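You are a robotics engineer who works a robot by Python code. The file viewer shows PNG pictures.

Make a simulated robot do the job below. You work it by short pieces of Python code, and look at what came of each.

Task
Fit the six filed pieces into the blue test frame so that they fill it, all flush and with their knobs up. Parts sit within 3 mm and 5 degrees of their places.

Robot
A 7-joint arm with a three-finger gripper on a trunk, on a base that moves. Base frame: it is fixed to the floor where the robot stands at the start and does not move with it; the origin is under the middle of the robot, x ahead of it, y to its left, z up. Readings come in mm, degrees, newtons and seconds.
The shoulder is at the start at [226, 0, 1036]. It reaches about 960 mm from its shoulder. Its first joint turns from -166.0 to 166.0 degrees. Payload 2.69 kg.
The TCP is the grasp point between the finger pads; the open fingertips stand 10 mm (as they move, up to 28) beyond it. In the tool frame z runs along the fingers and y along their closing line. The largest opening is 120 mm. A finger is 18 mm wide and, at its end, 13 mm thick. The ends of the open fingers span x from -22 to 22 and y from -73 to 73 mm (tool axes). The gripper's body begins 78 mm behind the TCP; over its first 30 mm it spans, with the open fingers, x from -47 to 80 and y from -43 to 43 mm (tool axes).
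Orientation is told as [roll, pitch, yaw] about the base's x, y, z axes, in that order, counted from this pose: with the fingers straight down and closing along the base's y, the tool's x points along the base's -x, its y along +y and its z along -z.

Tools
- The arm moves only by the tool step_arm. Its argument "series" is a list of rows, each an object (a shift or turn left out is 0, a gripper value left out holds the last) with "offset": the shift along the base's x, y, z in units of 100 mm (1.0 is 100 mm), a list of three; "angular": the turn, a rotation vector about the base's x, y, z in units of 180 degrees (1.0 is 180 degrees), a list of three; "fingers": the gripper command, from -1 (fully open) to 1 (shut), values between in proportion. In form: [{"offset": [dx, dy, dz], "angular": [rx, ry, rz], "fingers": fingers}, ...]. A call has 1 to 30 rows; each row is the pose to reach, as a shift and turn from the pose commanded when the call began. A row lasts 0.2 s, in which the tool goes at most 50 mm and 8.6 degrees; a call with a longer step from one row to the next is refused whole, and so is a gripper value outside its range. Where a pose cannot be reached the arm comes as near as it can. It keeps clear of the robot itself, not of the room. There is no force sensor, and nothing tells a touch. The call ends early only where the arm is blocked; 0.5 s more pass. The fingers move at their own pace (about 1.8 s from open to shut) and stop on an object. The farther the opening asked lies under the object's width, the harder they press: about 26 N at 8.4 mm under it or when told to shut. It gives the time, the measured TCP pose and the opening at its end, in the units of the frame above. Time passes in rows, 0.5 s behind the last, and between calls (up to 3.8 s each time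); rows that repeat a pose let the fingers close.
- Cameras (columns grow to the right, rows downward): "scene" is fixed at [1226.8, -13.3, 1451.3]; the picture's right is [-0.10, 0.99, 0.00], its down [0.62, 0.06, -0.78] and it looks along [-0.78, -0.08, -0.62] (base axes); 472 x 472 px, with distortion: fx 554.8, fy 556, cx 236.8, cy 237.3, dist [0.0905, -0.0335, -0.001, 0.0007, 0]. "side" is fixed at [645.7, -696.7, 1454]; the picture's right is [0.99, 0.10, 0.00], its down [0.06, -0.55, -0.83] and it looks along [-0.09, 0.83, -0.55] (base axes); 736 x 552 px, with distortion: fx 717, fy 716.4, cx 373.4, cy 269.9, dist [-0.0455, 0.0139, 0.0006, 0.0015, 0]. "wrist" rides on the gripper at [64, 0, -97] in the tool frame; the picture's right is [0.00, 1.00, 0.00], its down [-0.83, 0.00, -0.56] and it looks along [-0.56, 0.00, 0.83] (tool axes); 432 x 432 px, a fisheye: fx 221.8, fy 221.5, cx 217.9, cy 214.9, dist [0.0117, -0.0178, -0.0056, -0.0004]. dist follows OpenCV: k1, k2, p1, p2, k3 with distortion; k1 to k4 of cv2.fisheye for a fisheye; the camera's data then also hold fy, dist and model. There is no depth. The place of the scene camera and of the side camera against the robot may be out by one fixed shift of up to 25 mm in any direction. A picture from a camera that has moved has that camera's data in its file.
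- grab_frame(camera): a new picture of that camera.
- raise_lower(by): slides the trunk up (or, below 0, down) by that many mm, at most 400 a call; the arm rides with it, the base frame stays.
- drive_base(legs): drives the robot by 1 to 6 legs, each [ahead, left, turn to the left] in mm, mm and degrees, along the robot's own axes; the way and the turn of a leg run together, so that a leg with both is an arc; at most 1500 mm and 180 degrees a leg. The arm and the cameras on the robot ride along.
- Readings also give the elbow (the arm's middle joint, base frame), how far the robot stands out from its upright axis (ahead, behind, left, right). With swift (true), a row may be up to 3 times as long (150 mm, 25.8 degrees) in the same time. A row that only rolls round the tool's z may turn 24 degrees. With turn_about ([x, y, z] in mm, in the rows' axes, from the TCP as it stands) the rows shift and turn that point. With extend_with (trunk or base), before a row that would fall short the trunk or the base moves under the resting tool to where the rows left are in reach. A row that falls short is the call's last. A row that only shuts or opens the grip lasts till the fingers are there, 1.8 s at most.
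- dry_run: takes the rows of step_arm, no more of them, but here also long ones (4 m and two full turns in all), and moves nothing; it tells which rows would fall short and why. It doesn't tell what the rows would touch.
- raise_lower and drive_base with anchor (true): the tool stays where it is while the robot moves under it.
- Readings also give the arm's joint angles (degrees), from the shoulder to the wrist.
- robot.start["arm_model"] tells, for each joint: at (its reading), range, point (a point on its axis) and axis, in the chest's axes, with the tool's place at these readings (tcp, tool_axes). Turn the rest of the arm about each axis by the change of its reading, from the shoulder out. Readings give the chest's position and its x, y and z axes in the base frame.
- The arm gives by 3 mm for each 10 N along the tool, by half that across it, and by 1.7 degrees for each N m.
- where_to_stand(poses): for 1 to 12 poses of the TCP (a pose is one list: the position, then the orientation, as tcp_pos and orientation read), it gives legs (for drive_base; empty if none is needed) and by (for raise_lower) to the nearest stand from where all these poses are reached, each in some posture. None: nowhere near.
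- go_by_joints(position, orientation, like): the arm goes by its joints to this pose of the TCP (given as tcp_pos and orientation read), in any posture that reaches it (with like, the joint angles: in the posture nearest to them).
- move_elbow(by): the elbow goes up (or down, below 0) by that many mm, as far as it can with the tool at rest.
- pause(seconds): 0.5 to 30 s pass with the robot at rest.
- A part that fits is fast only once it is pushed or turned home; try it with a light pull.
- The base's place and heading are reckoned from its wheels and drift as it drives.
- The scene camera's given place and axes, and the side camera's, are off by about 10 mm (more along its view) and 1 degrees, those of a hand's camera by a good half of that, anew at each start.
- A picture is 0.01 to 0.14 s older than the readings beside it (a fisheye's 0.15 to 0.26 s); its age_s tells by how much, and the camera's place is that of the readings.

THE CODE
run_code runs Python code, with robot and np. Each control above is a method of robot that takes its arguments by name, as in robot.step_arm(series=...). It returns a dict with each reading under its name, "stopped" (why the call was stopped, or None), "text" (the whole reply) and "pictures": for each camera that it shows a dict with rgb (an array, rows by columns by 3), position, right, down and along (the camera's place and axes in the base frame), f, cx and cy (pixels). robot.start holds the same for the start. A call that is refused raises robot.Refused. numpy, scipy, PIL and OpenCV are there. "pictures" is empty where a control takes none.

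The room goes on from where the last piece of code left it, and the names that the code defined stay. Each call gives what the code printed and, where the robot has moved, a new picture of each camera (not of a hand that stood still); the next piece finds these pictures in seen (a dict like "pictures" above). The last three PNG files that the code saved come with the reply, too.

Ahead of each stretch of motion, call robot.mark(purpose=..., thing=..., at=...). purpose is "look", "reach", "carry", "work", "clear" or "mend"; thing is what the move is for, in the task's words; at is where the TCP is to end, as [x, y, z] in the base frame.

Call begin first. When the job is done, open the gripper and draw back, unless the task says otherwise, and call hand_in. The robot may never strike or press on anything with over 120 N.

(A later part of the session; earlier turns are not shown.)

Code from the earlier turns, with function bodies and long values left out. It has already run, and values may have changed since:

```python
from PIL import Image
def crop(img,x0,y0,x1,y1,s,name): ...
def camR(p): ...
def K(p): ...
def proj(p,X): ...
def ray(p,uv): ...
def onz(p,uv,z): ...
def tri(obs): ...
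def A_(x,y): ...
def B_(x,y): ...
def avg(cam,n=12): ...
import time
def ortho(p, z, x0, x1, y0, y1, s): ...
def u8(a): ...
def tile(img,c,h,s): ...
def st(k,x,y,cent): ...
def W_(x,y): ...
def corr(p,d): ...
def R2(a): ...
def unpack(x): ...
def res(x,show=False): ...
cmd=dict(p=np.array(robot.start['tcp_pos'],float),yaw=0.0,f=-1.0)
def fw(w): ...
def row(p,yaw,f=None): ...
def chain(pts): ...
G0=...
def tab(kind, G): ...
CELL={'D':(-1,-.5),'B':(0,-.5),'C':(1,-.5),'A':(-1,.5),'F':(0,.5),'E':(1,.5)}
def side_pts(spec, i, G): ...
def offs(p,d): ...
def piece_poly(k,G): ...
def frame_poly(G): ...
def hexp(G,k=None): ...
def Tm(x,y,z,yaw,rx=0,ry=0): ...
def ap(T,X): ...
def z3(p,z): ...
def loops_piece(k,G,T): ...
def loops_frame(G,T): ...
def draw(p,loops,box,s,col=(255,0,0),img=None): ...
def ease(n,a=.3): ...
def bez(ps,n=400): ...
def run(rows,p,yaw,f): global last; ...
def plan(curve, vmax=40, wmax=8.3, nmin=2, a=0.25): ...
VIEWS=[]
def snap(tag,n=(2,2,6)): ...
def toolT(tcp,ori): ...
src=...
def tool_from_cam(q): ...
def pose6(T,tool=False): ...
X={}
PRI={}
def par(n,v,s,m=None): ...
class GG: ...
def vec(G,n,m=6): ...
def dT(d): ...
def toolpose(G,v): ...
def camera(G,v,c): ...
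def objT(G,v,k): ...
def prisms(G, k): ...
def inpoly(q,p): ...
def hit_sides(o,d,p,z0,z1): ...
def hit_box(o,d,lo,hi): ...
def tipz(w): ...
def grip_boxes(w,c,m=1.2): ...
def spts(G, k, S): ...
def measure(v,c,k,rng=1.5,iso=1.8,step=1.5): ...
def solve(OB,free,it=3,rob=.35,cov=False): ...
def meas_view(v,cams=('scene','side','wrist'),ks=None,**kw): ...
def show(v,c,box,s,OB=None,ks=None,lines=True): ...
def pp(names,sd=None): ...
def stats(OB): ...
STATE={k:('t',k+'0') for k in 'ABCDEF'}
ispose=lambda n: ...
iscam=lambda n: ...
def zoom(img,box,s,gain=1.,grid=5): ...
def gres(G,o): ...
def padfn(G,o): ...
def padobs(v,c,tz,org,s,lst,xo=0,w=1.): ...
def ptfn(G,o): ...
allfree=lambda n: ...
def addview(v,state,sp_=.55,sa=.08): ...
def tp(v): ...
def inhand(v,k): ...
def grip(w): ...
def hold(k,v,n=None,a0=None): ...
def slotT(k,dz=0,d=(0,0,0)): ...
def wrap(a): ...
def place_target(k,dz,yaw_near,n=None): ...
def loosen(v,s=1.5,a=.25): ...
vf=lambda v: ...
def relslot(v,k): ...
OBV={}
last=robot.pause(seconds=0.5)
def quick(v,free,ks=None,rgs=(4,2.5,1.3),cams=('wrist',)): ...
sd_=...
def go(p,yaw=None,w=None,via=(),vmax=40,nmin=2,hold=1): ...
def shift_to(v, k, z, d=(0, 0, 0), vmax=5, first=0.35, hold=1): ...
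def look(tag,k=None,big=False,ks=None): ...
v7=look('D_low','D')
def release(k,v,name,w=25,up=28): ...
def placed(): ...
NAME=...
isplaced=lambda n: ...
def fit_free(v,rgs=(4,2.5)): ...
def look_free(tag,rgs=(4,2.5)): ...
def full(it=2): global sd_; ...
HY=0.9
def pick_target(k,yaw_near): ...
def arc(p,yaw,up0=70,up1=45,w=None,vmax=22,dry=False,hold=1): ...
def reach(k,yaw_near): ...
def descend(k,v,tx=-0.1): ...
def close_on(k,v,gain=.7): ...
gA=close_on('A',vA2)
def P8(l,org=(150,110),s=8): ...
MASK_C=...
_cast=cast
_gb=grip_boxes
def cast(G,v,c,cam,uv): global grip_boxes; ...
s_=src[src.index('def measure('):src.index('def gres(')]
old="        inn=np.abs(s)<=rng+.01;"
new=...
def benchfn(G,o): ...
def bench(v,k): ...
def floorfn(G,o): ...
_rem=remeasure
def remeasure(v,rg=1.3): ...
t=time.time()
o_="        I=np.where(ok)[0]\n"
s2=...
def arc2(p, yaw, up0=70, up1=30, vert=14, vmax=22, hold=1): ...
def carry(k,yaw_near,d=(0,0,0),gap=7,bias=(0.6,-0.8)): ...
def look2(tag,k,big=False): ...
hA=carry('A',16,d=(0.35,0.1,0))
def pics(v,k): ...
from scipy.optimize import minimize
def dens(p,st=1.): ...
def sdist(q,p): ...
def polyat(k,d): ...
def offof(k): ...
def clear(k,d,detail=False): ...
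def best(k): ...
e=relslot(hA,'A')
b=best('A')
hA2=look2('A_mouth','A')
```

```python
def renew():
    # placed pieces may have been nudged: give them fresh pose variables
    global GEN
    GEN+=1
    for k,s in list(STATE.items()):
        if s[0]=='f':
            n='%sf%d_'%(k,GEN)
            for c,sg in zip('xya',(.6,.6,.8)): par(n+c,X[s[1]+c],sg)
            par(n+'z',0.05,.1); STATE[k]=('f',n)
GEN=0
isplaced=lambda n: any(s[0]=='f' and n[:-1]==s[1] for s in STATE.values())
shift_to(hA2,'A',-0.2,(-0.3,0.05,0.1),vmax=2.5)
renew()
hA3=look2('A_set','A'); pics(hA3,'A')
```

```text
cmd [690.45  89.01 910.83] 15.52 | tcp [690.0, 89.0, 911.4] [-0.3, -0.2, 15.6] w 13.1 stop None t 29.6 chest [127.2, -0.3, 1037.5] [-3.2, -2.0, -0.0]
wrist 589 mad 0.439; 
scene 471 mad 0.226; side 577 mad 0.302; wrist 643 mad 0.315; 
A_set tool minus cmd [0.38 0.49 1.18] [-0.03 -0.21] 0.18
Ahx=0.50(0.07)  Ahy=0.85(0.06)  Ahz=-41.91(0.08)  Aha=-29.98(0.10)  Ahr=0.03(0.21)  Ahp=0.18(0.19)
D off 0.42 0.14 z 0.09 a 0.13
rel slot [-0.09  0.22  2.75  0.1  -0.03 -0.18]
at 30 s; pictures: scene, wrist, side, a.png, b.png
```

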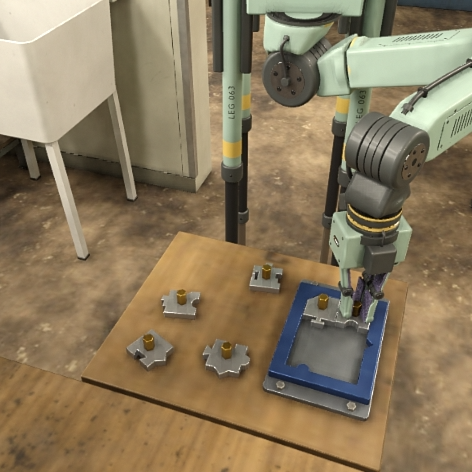

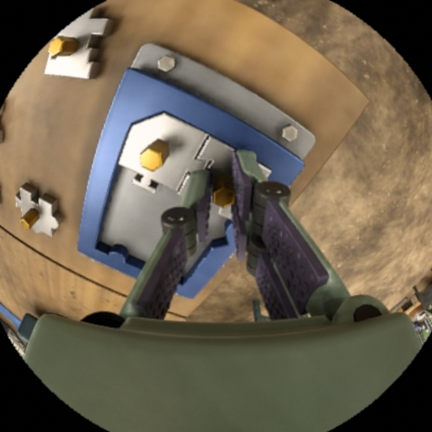

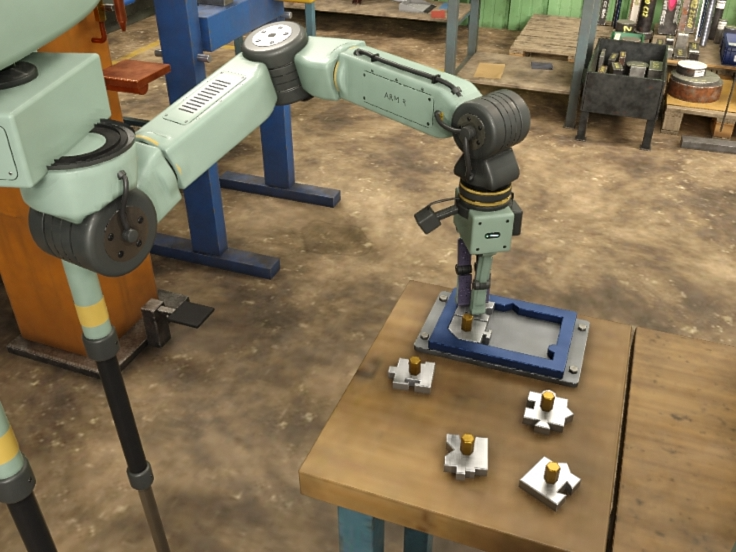

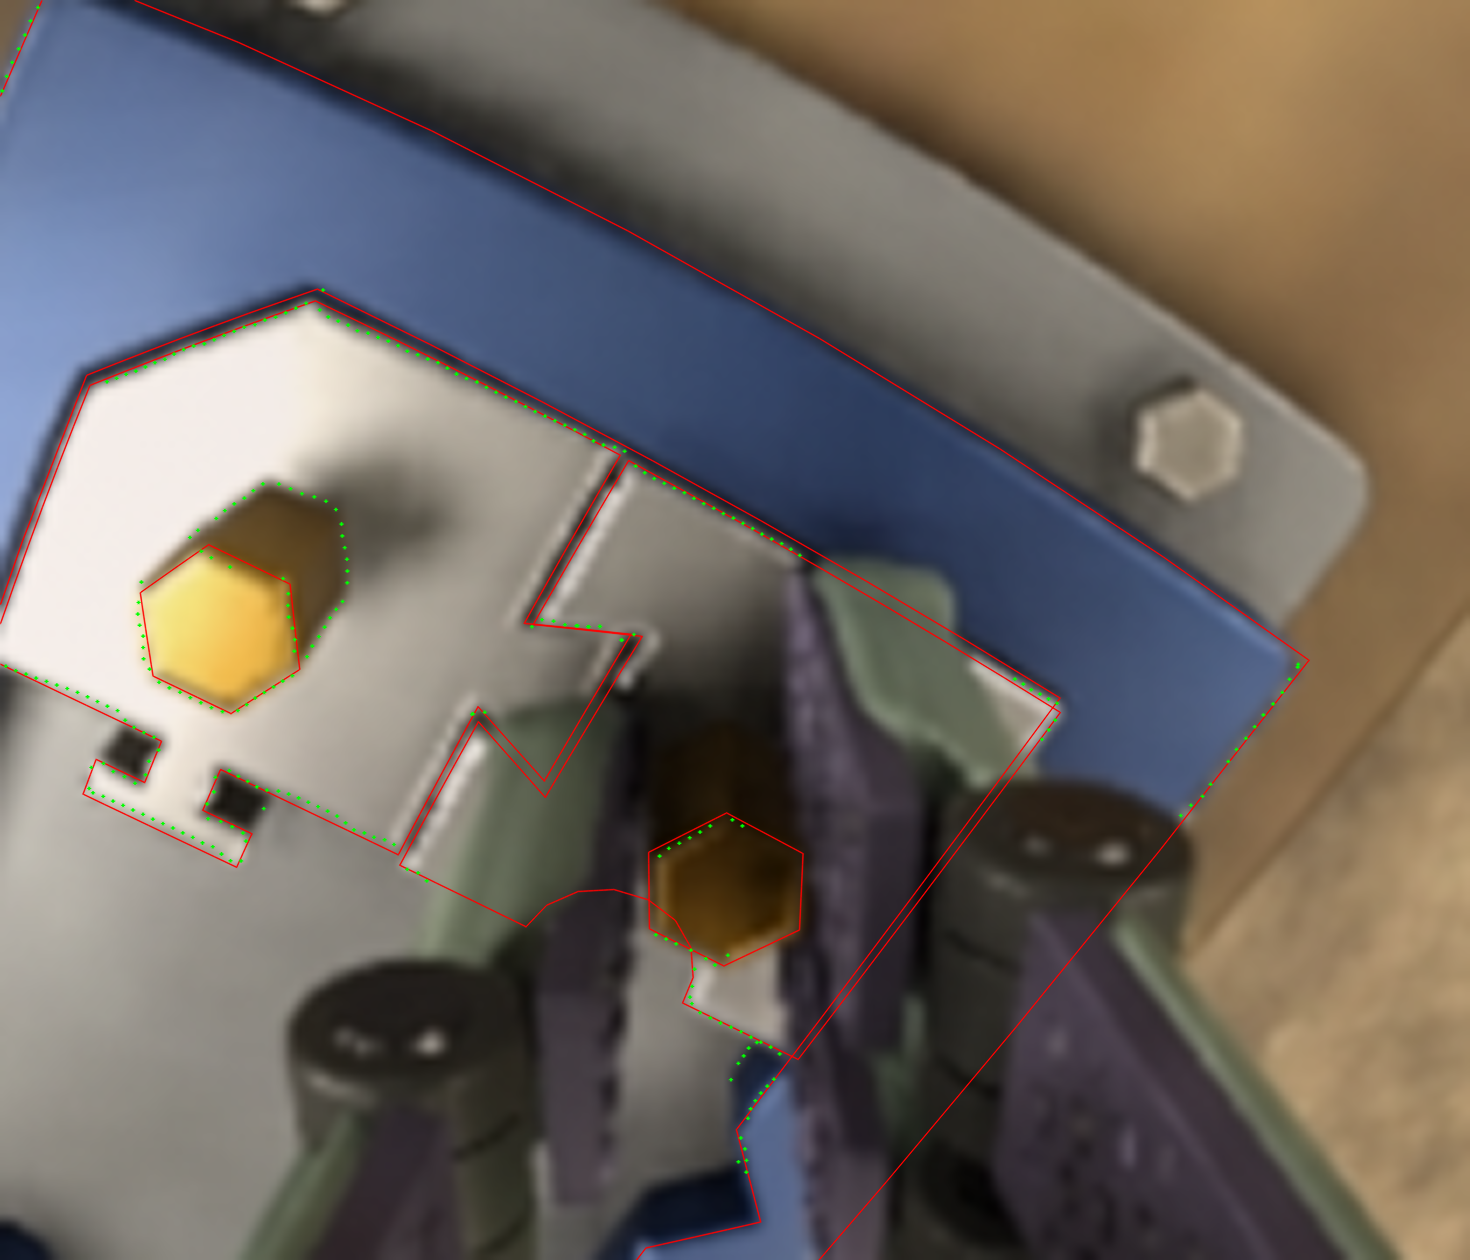

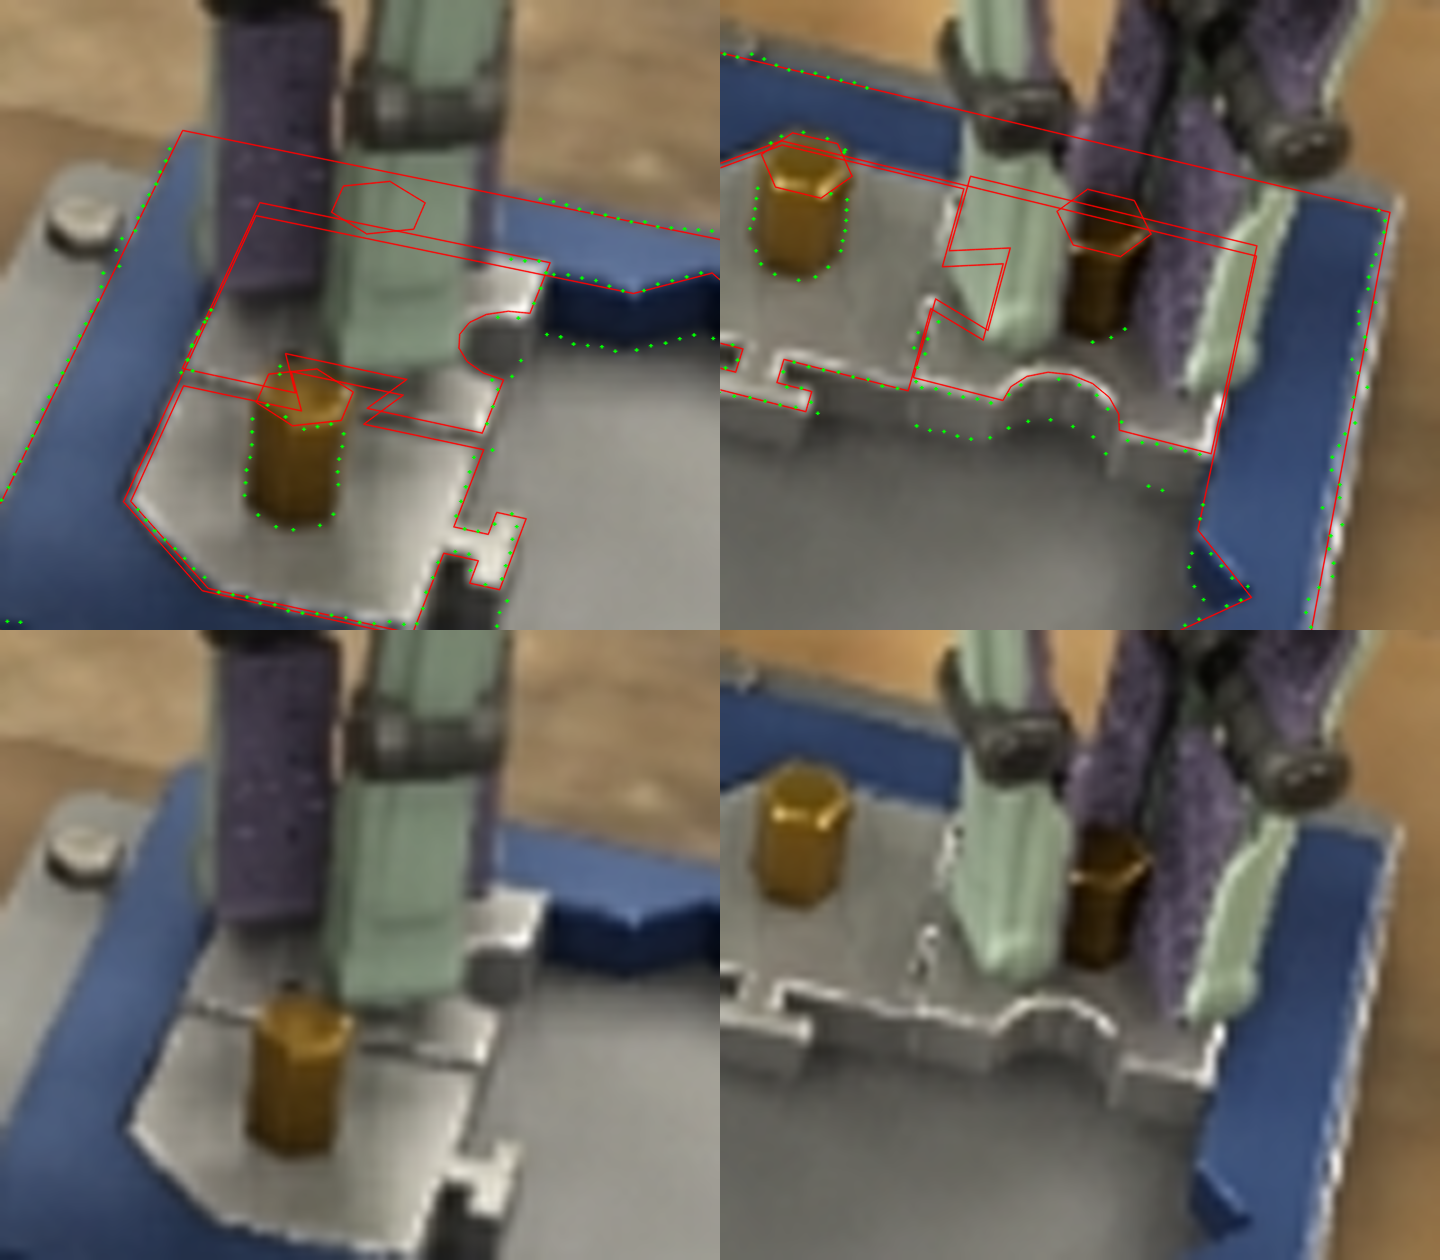

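```python
def release(k,v,w=25,up=28):
    e=relslot(v,k); n=k+'f'
    par(n+'x',CELL[k][0]*X['c']+e[0],.8); par(n+'y',CELL[k][1]*X['c']+e[1],.8); par(n+'a',e[5],1); par(n+'z',0.05,.1)
    p0=cmd['p']; p=p0+[0,0,up]; f=fw(w)
    robot.mark(purpose='clear',thing=NAME[k],at=[float(x) for x in p])
    rows=[row(p0,cmd['yaw'],f)]+[row(p0+[0,0,up*s],cmd['yaw'],f) for s in (.15,.55,.92,1)]
    run(rows,p,cmd['yaw'],f); STATE[k]=('f',n); renew()
go(cmd['p']+[0,0,-2.4],vmax=2,hold=0)
hA4=look2('A_set2','A')
if relslot(hA4,'A')[2]<1.0:
    release('A',hA4); v=look_free('A_rel')
    Image.fromarray(show(v,'wrist',(70,60,330,280),6,OBV['A_rel'])).save('a.png')
```

```text
cmd [690.45  89.01 908.43] 15.52 | tcp [689.9, 88.6, 908.5] [-0.1, 0.1, 15.6] w 13.1 stop None t 30.1 chest [126.9, -0.3, 1037.5] [-3.2, -2.0, -0.0]
wrist 643 mad 0.431; 
scene 458 mad 0.210; side 575 mad 0.299; wrist 612 mad 0.301; 
A_set2 tool minus cmd [0.3  0.34 1.39] [ 0.06 -0.21] 0.21
Ahx=0.50(0.06)  Ahy=0.87(0.06)  Ahz=-41.92(0.08)  Aha=-29.90(0.09)  Ahr=0.04(0.20)  Ahp=0.23(0.18)
D off 0.39 0.17 z 0.09 a 0.17
rel slot [-0.18  0.13  0.55  0.19  0.09 -0.07]
cmd [690.45  89.01 936.43] 15.52 | tcp [689.4, 89.6, 936.8] [-0.1, 0.1, 15.6] w 24.3 stop None t 31.8 chest [127.2, 0.2, 1033.9] [-3.2, -2.0, -0.0]
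wrist 852 mad 0.328; 
scene 511 mad 0.196; side 648 mad 0.315; wrist 812 mad 0.292; 
A_rel tool [689.65  89.77 935.53   0.06  -0.18  15.73] minus cmd [-0.81  0.76 -0.91]
A off -0.33 0.14 z 0.11 a 0.35
D off 0.22 0.16 z 0.05 a 0.27
at 32 s; pictures: scene, wrist, side, a.png
```

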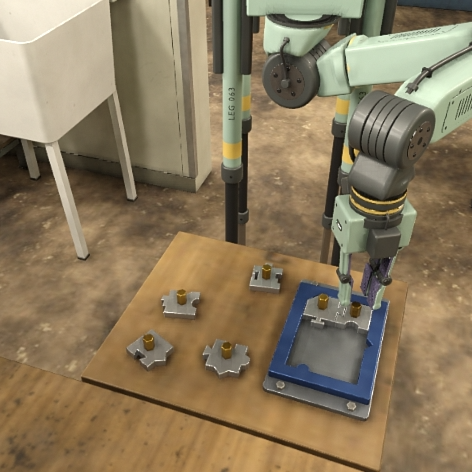

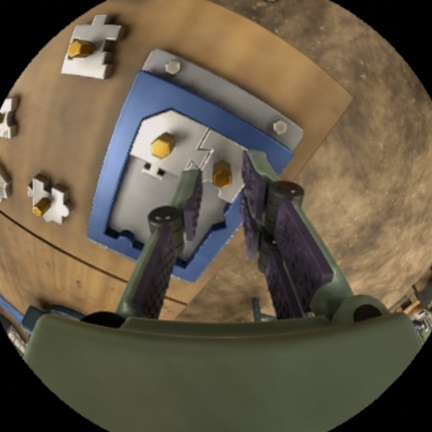

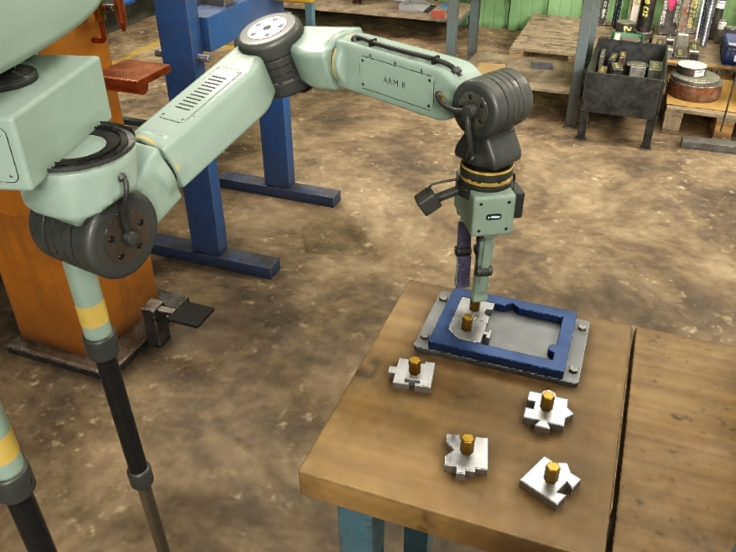

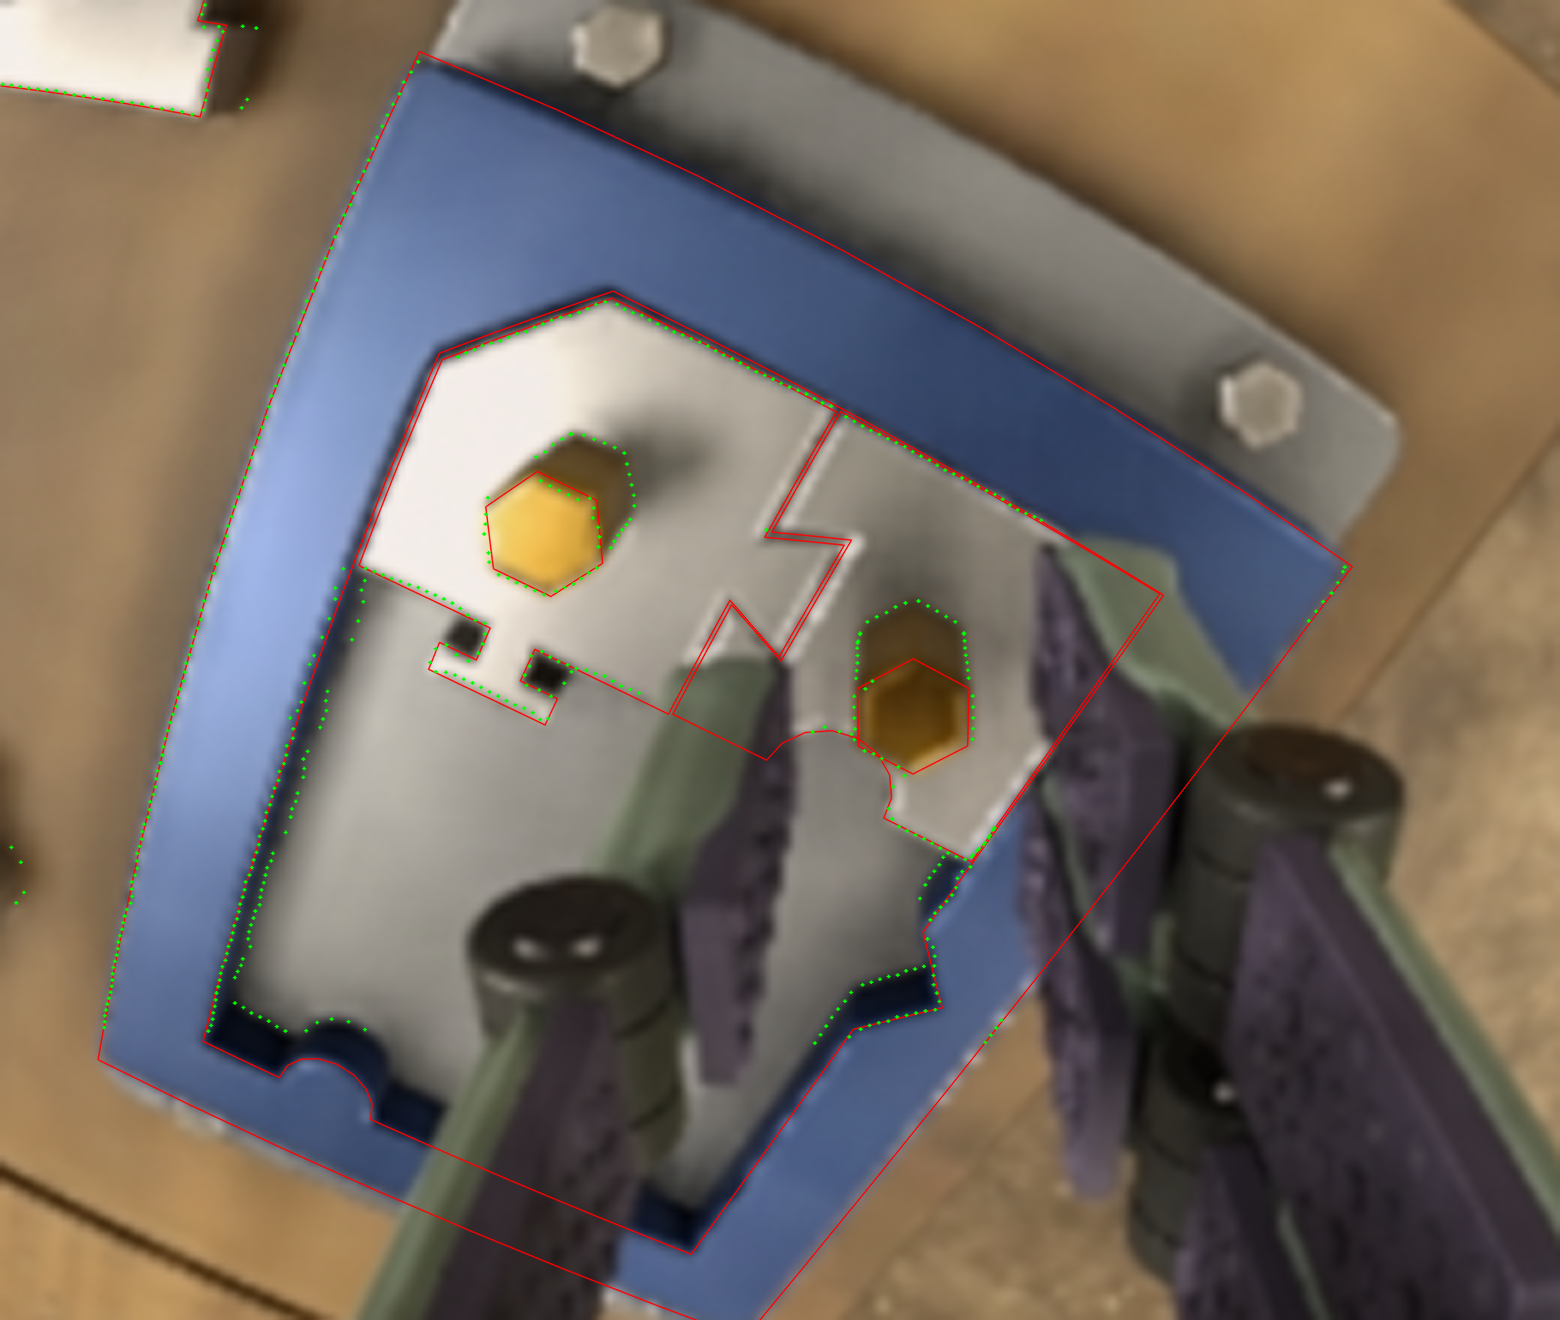

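```python
def reach(k,yaw_near):
    p,yaw=pick_target(k,yaw_near); print(p,yaw)
    robot.mark(purpose='reach',thing=NAME[k],at=[float(x) for x in p])
    p0=cmd['p']; y0=cmd['yaw']; Z=np.array([0,0,1.]); h=p+[0.7,-0.7,23]; q=h+Z*14
    c=bez([np.r_[p0,y0],np.r_[p0+Z*12,y0],np.r_[p0+Z*20,y0],np.r_[q+Z*20,yaw],np.r_[q+Z*12,yaw],np.r_[q,yaw]])
    Q=np.vstack([plan(c,35),[np.r_[h+Z*s,yaw] for s in (7,2,0)]])
    rows=[row(r_[:3],r_[3],fw(25)) for r_ in Q]
    r=robot.dry_run(series=rows)
    if 'every row' not in r['text']: print(r['text']); raise RuntimeError('not run')
    run(rows,h,yaw,fw(25))
    v=look_free(k+'_in'); print('in hand',inhand(v,k)); return v
def descend(k,v,tx=-0.1):
    e=inhand(v,k); t=tp(v); assert np.abs(e[:2]).max()<5
    dxy=R2(t[5])@(e[:2]-[tx,HY]); dz=X['zt']+X['h']+31.2-0.3-cmd['p'][2]; da=(e[5]-30+30)%60-30
    p0=cmd['p']; p=p0+np.r_[dxy,dz]; yaw=cmd['yaw']+da
    go(p,yaw,via=[np.r_[p[:2],p0[2]+dz*.4,yaw]],vmax=10,hold=0)
    v=look_free(k+'_dn',rgs=(3,2)); print('in hand',inhand(v,k)); return v
full(); placed()
vB=reach('B',-5)
vB2=descend('B',vB)
Image.fromarray(show(vB2,'wrist',(130,90,320,260),7,OBV['B_dn'])).save('a.png')
```

```text
scene 7819 mad 0.195; side 8250 mad 0.286; wrist 16871 mad 0.273; 
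A off -0.34 0.19 z 0.09 a 0.29
D off 0.17 0.13 z 0.03 a 0.33
[617.47 -38.22 901.82] -5.581751178771697
cmd [618.17 -38.92 924.82] -5.58 | tcp [616.7, -38.6, 922.4] [-0.1, -0.2, -5.6] w 24.3 stop None t 33.9 chest [126.1, 1.0, 1034.7] [-3.2, -2.0, -0.0]
wrist 436 mad 0.280; 
scene 586 mad 0.186; side 579 mad 0.299; wrist 437 mad 0.271; 
B_in tool [616.99 -38.77 925.76  -0.04  -0.35  -5.36] minus cmd [-1.18  0.15  0.94]
A off -0.33 0.26 z 0.08 a 0.39
D off 0.13 0.20 z 0.09 a 0.46
in hand [  0.02   1.55 -66.41   0.35  -0.04  89.78]
cmd [618.35 -38.28 901.52] -5.8 | tcp [616.5, -39.3, 901.0] [-0.2, -0.1, -6.1] w 24.3 stop None t 35.0 chest [126.1, 1.0, 1035.0] [-3.2, -2.0, -0.0]
wrist 340 mad 0.318; 
scene 591 mad 0.185; side 556 mad 0.306; wrist 338 mad 0.312; 
B_dn tool [617.76 -38.35 903.57  -0.18  -0.27  -5.74] minus cmd [-0.6  -0.07  2.05]
A off -0.28 0.26 z 0.10 a 0.21
D off 0.15 0.15 z 0.09 a 0.57
in hand [ -0.51   1.14 -44.22   0.27  -0.18  90.16]
at 35 s; pictures: scene, wrist, side, a.png
```

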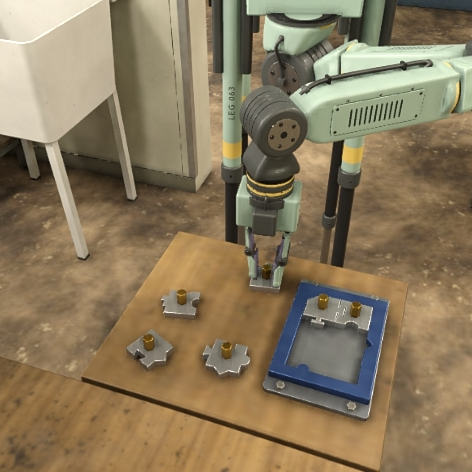

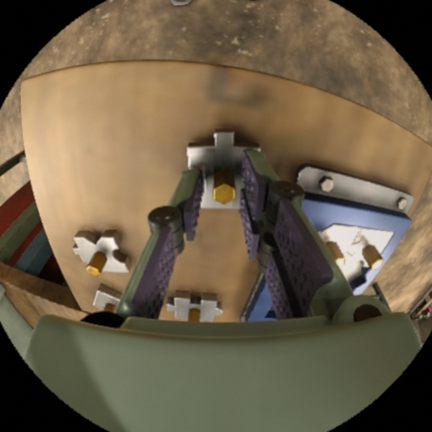

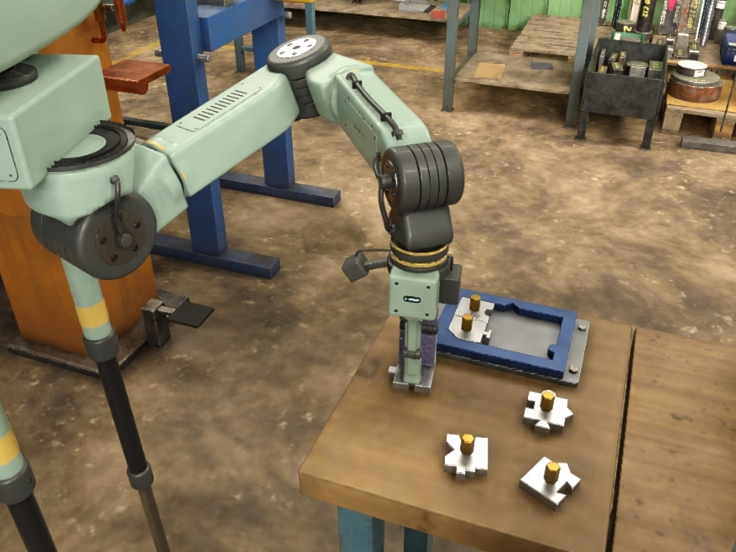

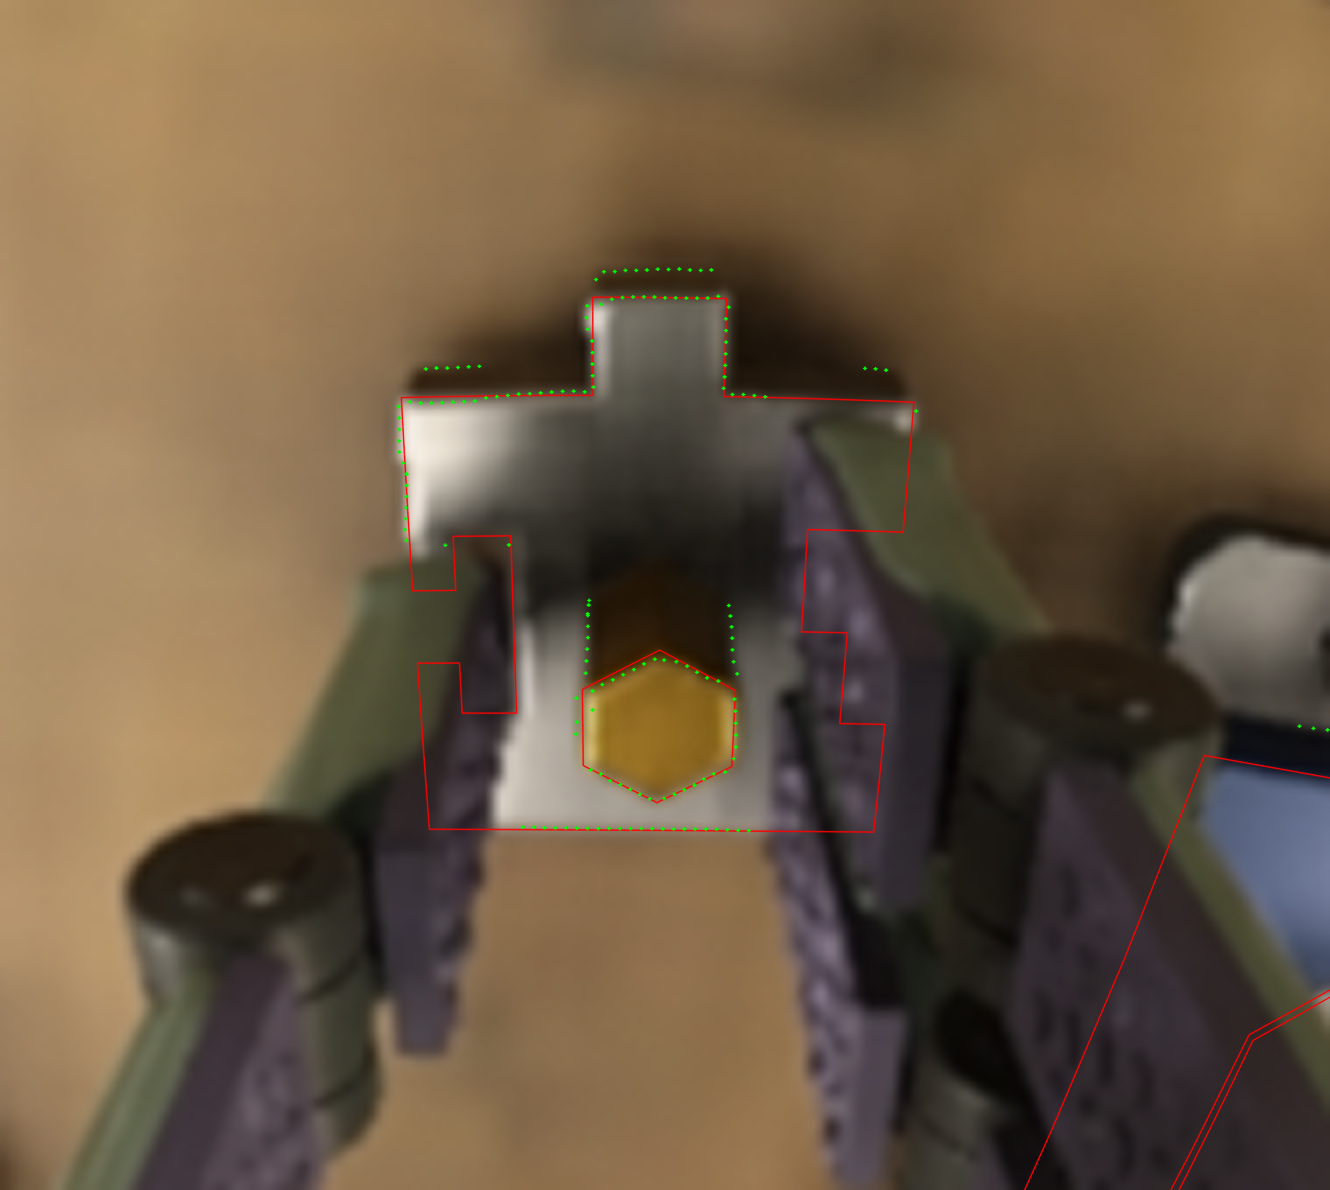

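```python
def close_on(k,v,gain=.7):
    e=inhand(v,k); t=tp(v)
    dxy=R2(t[5])@(e[:2]-[-.1,HY]); big=abs(e[0]+.1)>.6 or abs(e[1]-HY)>1.5
    dd=np.r_[dxy*gain if big else [0,0],0]
    p=cmd['p']+dd; print('shift',dd)
    rows=([row(p,cmd['yaw'],fw(18))] if np.any(dd) else [])+[row(p,cmd['yaw'],1.)]
    run(rows,p,cmd['yaw'],1.)
    hold(k,v); n=k+'h'; X[n+'x']=-.1; X[n+'y']=.9; X[n+'z']=-42.; PRI[n+'z']=(-42.,2); PRI[n+'y']=(.9,1.)
    g=snap(k+'_grip'); addview(g,STATE); loosen(g,1.2,.2)
    quick(g,vf(g),ks=[q for q in list(STATE)+['O'] if q!=k],rgs=(3,2))
    X[n+'z']=X['zt']-tp(g)[2]
    for rg in (2.2,1.6,1.3):
        o=remeasure(g,rg); s=solve(o,lambda m: vf(g)(m) or m.startswith(n),it=3,rob=.4)
    stats(o); OBV[g['tag']]=o; pp([n+c for c in 'xyzarp'],s); print(tp(g)[:3]-cmd['p'],'piece z over bench',objT(GG(X),g,k)[2,3]-X['zt'])
    Image.fromarray(show(g,'wrist',(150,110,300,240),8,o)).save('c.png'); return g
gB=close_on('B',vB2)
assert 11.5<last['width']<14.5 and abs(X['Bhx'])<1.5
b=best('B')
hB=carry('B',-104,d=b,bias=(0.2,-0.5)); pics(hB,'B')
e=relslot(hB,'B'); print('now',clear('B',e[[0,1,5]],True)); b=best('B')
```

```text
shift [0 0 0]
cmd [618.35 -38.28 901.52] -5.8 | tcp [616.5, -39.4, 900.9] [-0.2, -0.1, -6.1] w 12.6 stop None t 36.0 chest [126.1, 1.0, 1035.0] [-3.2, -2.0, -0.0]
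wrist 157 mad 0.219; 
scene 632 mad 0.201; side 608 mad 0.302; wrist 292 mad 0.269; 
Bhx=-0.98(0.15)  Bhy=1.10(0.13)  Bhz=-41.74(0.27)  Bha=90.88(0.26)  Bhr=0.65(0.28)  Bhp=-0.41(0.38)
[-0.41 -0.41 -0.64] piece z over bench -0.20856183299781605
best [0.15 0.61 0.57] {'O': 1.03, 'A': 0.89, 'D': 0.58}
21 rows
cmd [723.63  33.82 927.33] -104.37 | tcp [723.8, 34.8, 927.2] [0.3, -0.1, -104.2] w 12.6 stop None t 40.3 chest [126.2, 1.0, 1035.0] [-3.2, -2.0, -0.0]
wrist 688 mad 0.259; 
scene 507 mad 0.193; side 609 mad 0.326; wrist 860 mad 0.256; 
B_hov tool minus cmd [0.36 1.13 0.3 ] [ 0.14 -0.06] 0.21
Bhx=-0.88(0.08)  Bhy=1.03(0.10)  Bhz=-41.88(0.10)  Bha=90.80(0.16)  Bhr=0.31(0.22)  Bhp=-0.21(0.30)
A off -0.33 0.24 z 0.15 a 0.20
D off 0.13 0.16 z 0.12 a 0.49
rel slot [ 0.55  1.23 18.41  0.25 -0.35  0.7 ]
now {'O': 1.59, 'A': 1.12, 'D': -0.04}
best [0.13 0.55 0.49] {'O': 1.0, 'A': 0.95, 'D': 0.58}
at 40 s; pictures: scene, wrist, side, c.png, a.png, b.png
```

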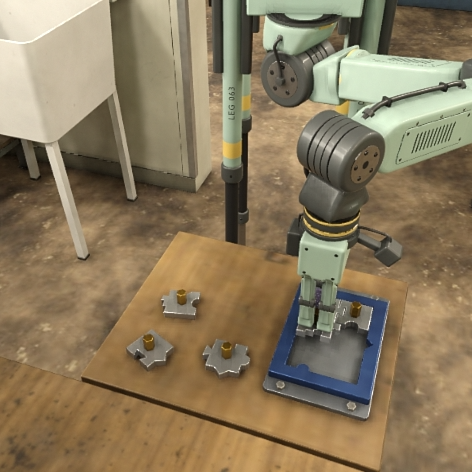

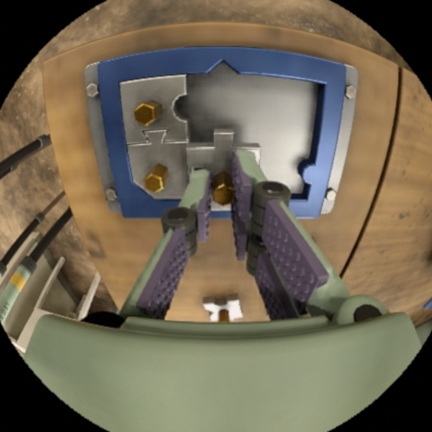

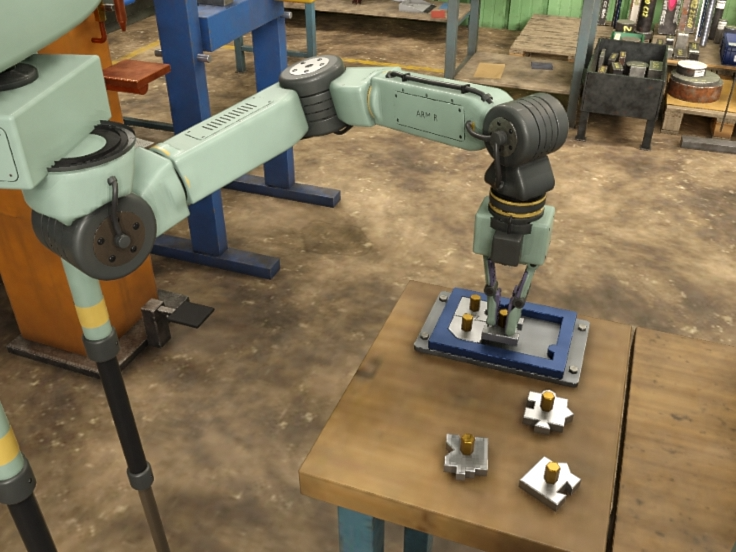

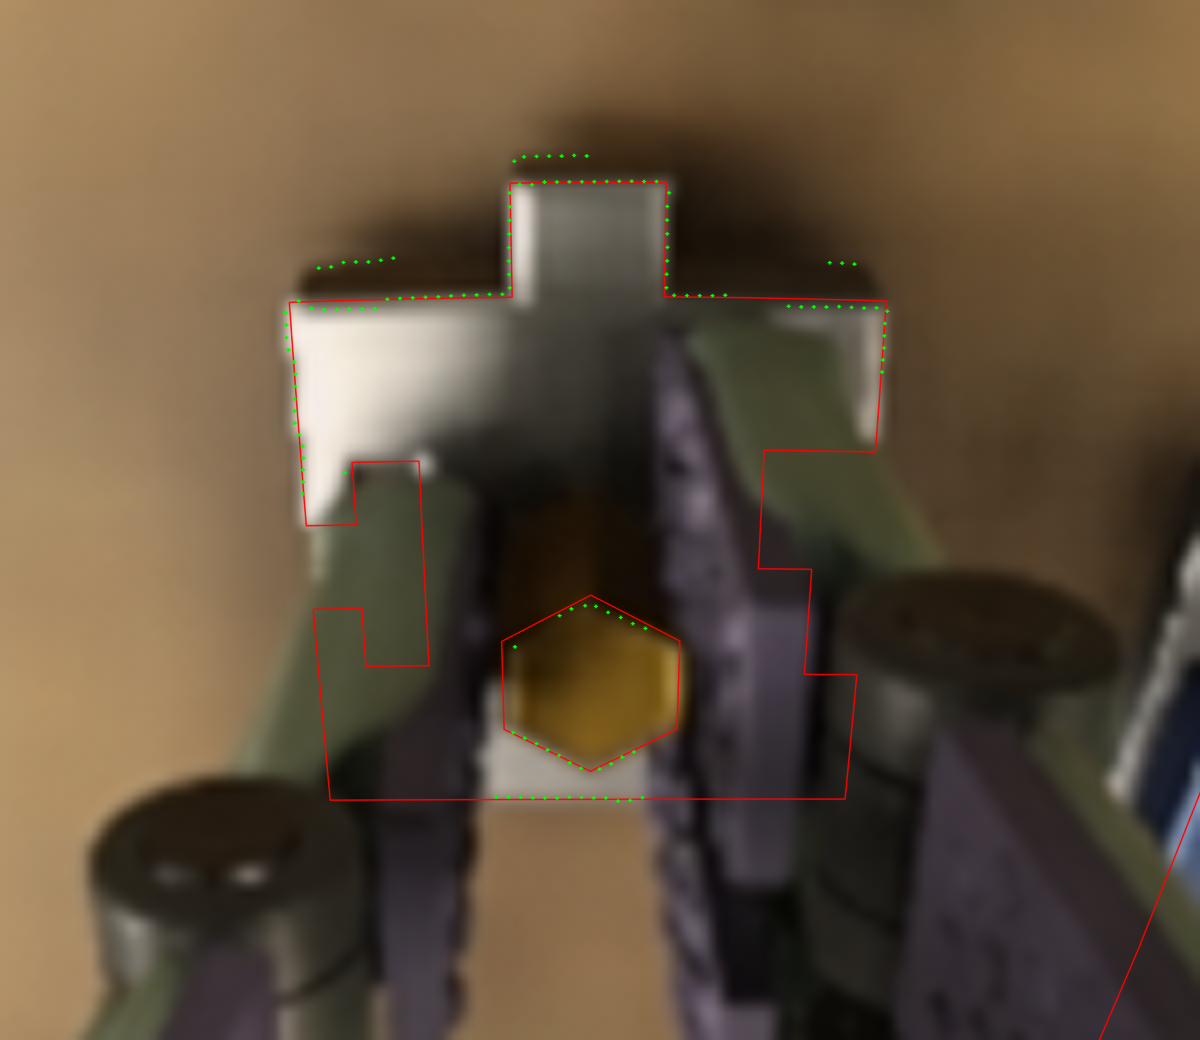

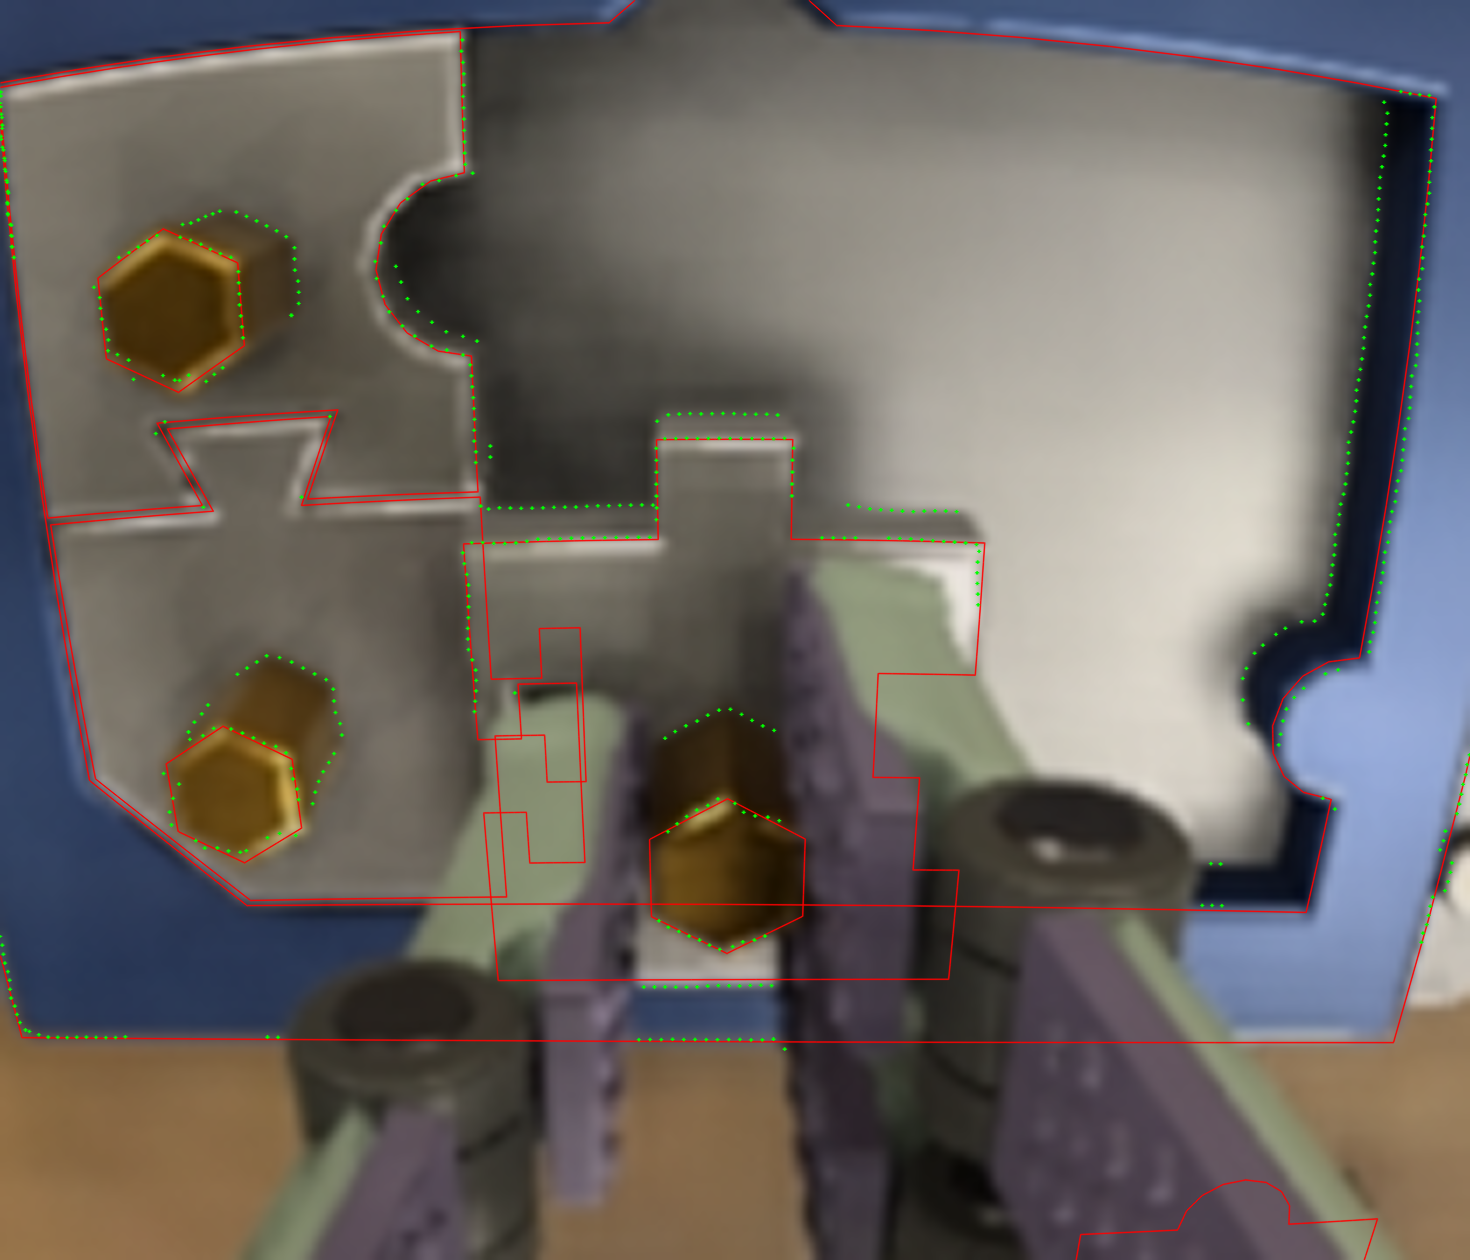

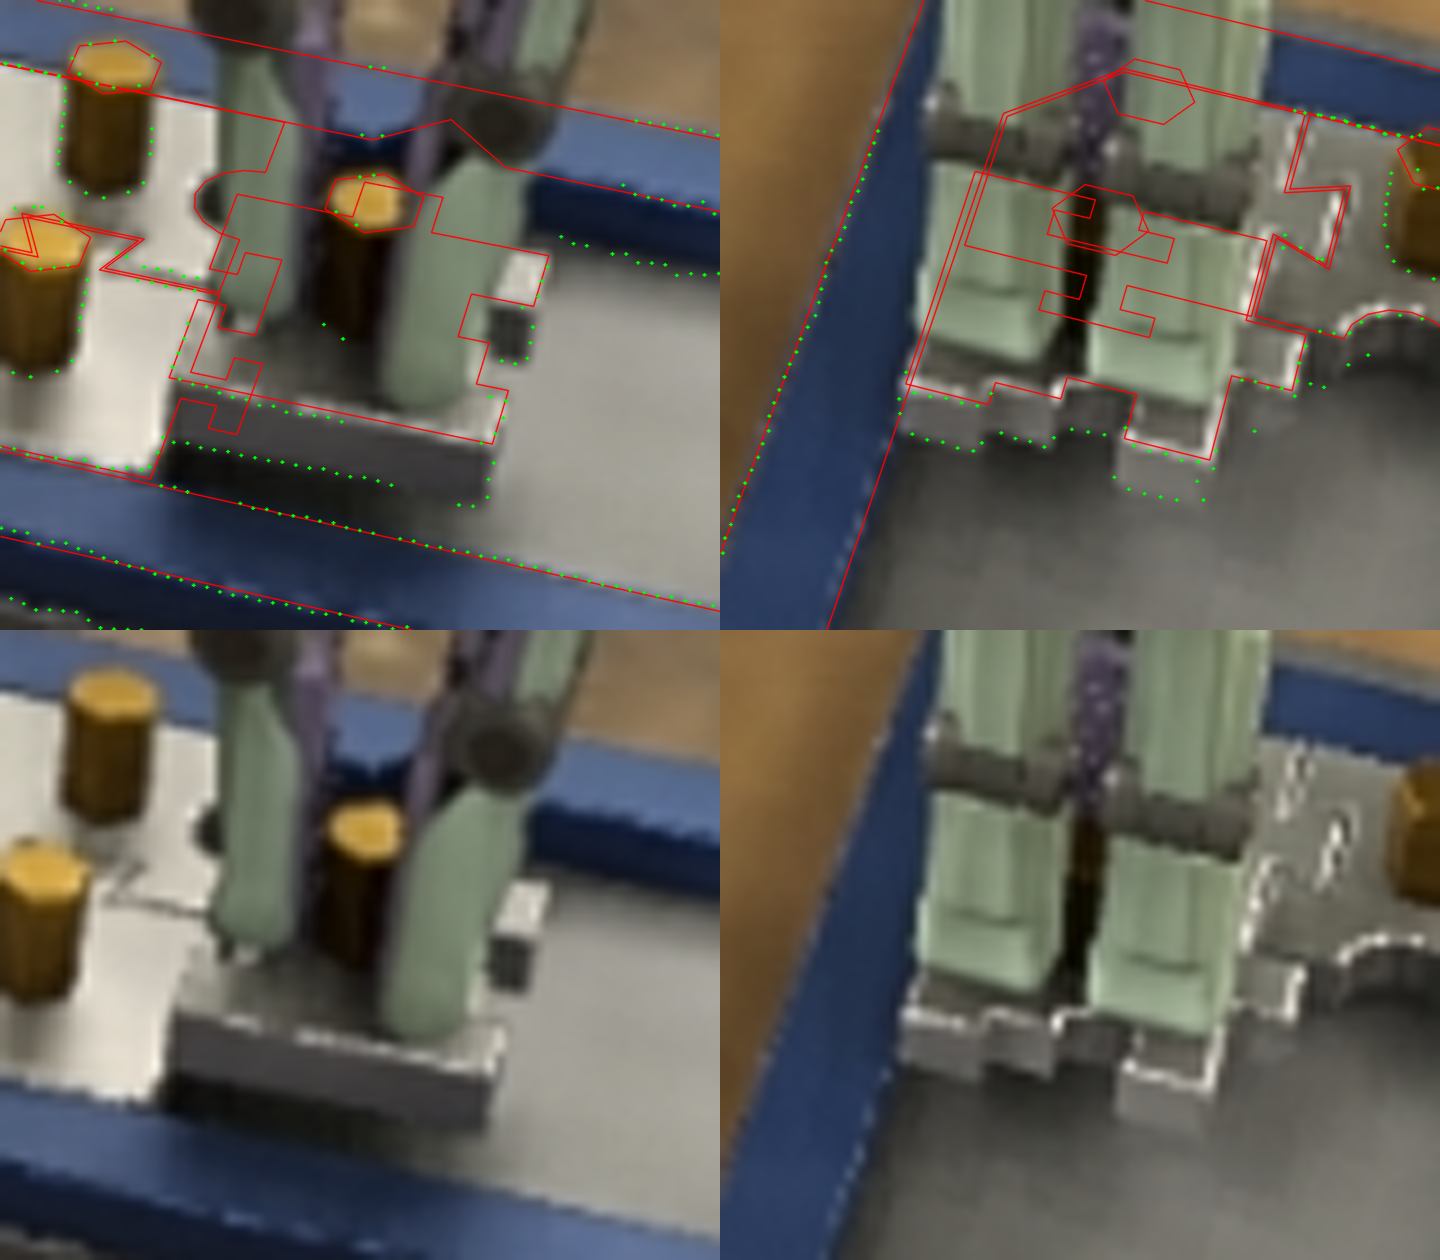

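```python
shift_to(hB,'B',9.5,(0.1,0.55,0.4),vmax=2.5)
renew(); hB2=look2('B_mouth','B'); pics(hB2,'B')
e=relslot(hB2,'B'); print('now',clear('B',e[[0,1,5]],True))
```

```text
cmd [723.03  33.27 918.43] -104.67 | tcp [722.7, 35.0, 919.2] [0.0, -0.1, -104.7] w 12.6 stop None t 41.7 chest [126.0, 1.0, 1035.1] [-3.2, -2.0, -0.0]
wrist 733 mad 0.293; 
scene 501 mad 0.204; side 581 mad 0.370; wrist 955 mad 0.256; 
B_mouth tool minus cmd [-0.26  0.8   1.48] [-0.19 -0.18] -0.03
Bhx=-0.80(0.07)  Bhy=1.00(0.09)  Bhz=-41.97(0.09)  Bha=90.76(0.13)  Bhr=0.09(0.19)  Bhp=-0.19(0.26)
A off -0.49 0.34 z 0.06 a 0.13
D off -0.13 0.40 z 0.07 a 0.35
rel slot [-0.68 -0.1  10.58 -0.1   0.    0.12]
now {'O': 0.49, 'A': 1.16, 'D': -0.14}
at 42 s; pictures: scene, wrist, side, a.png, b.png
```

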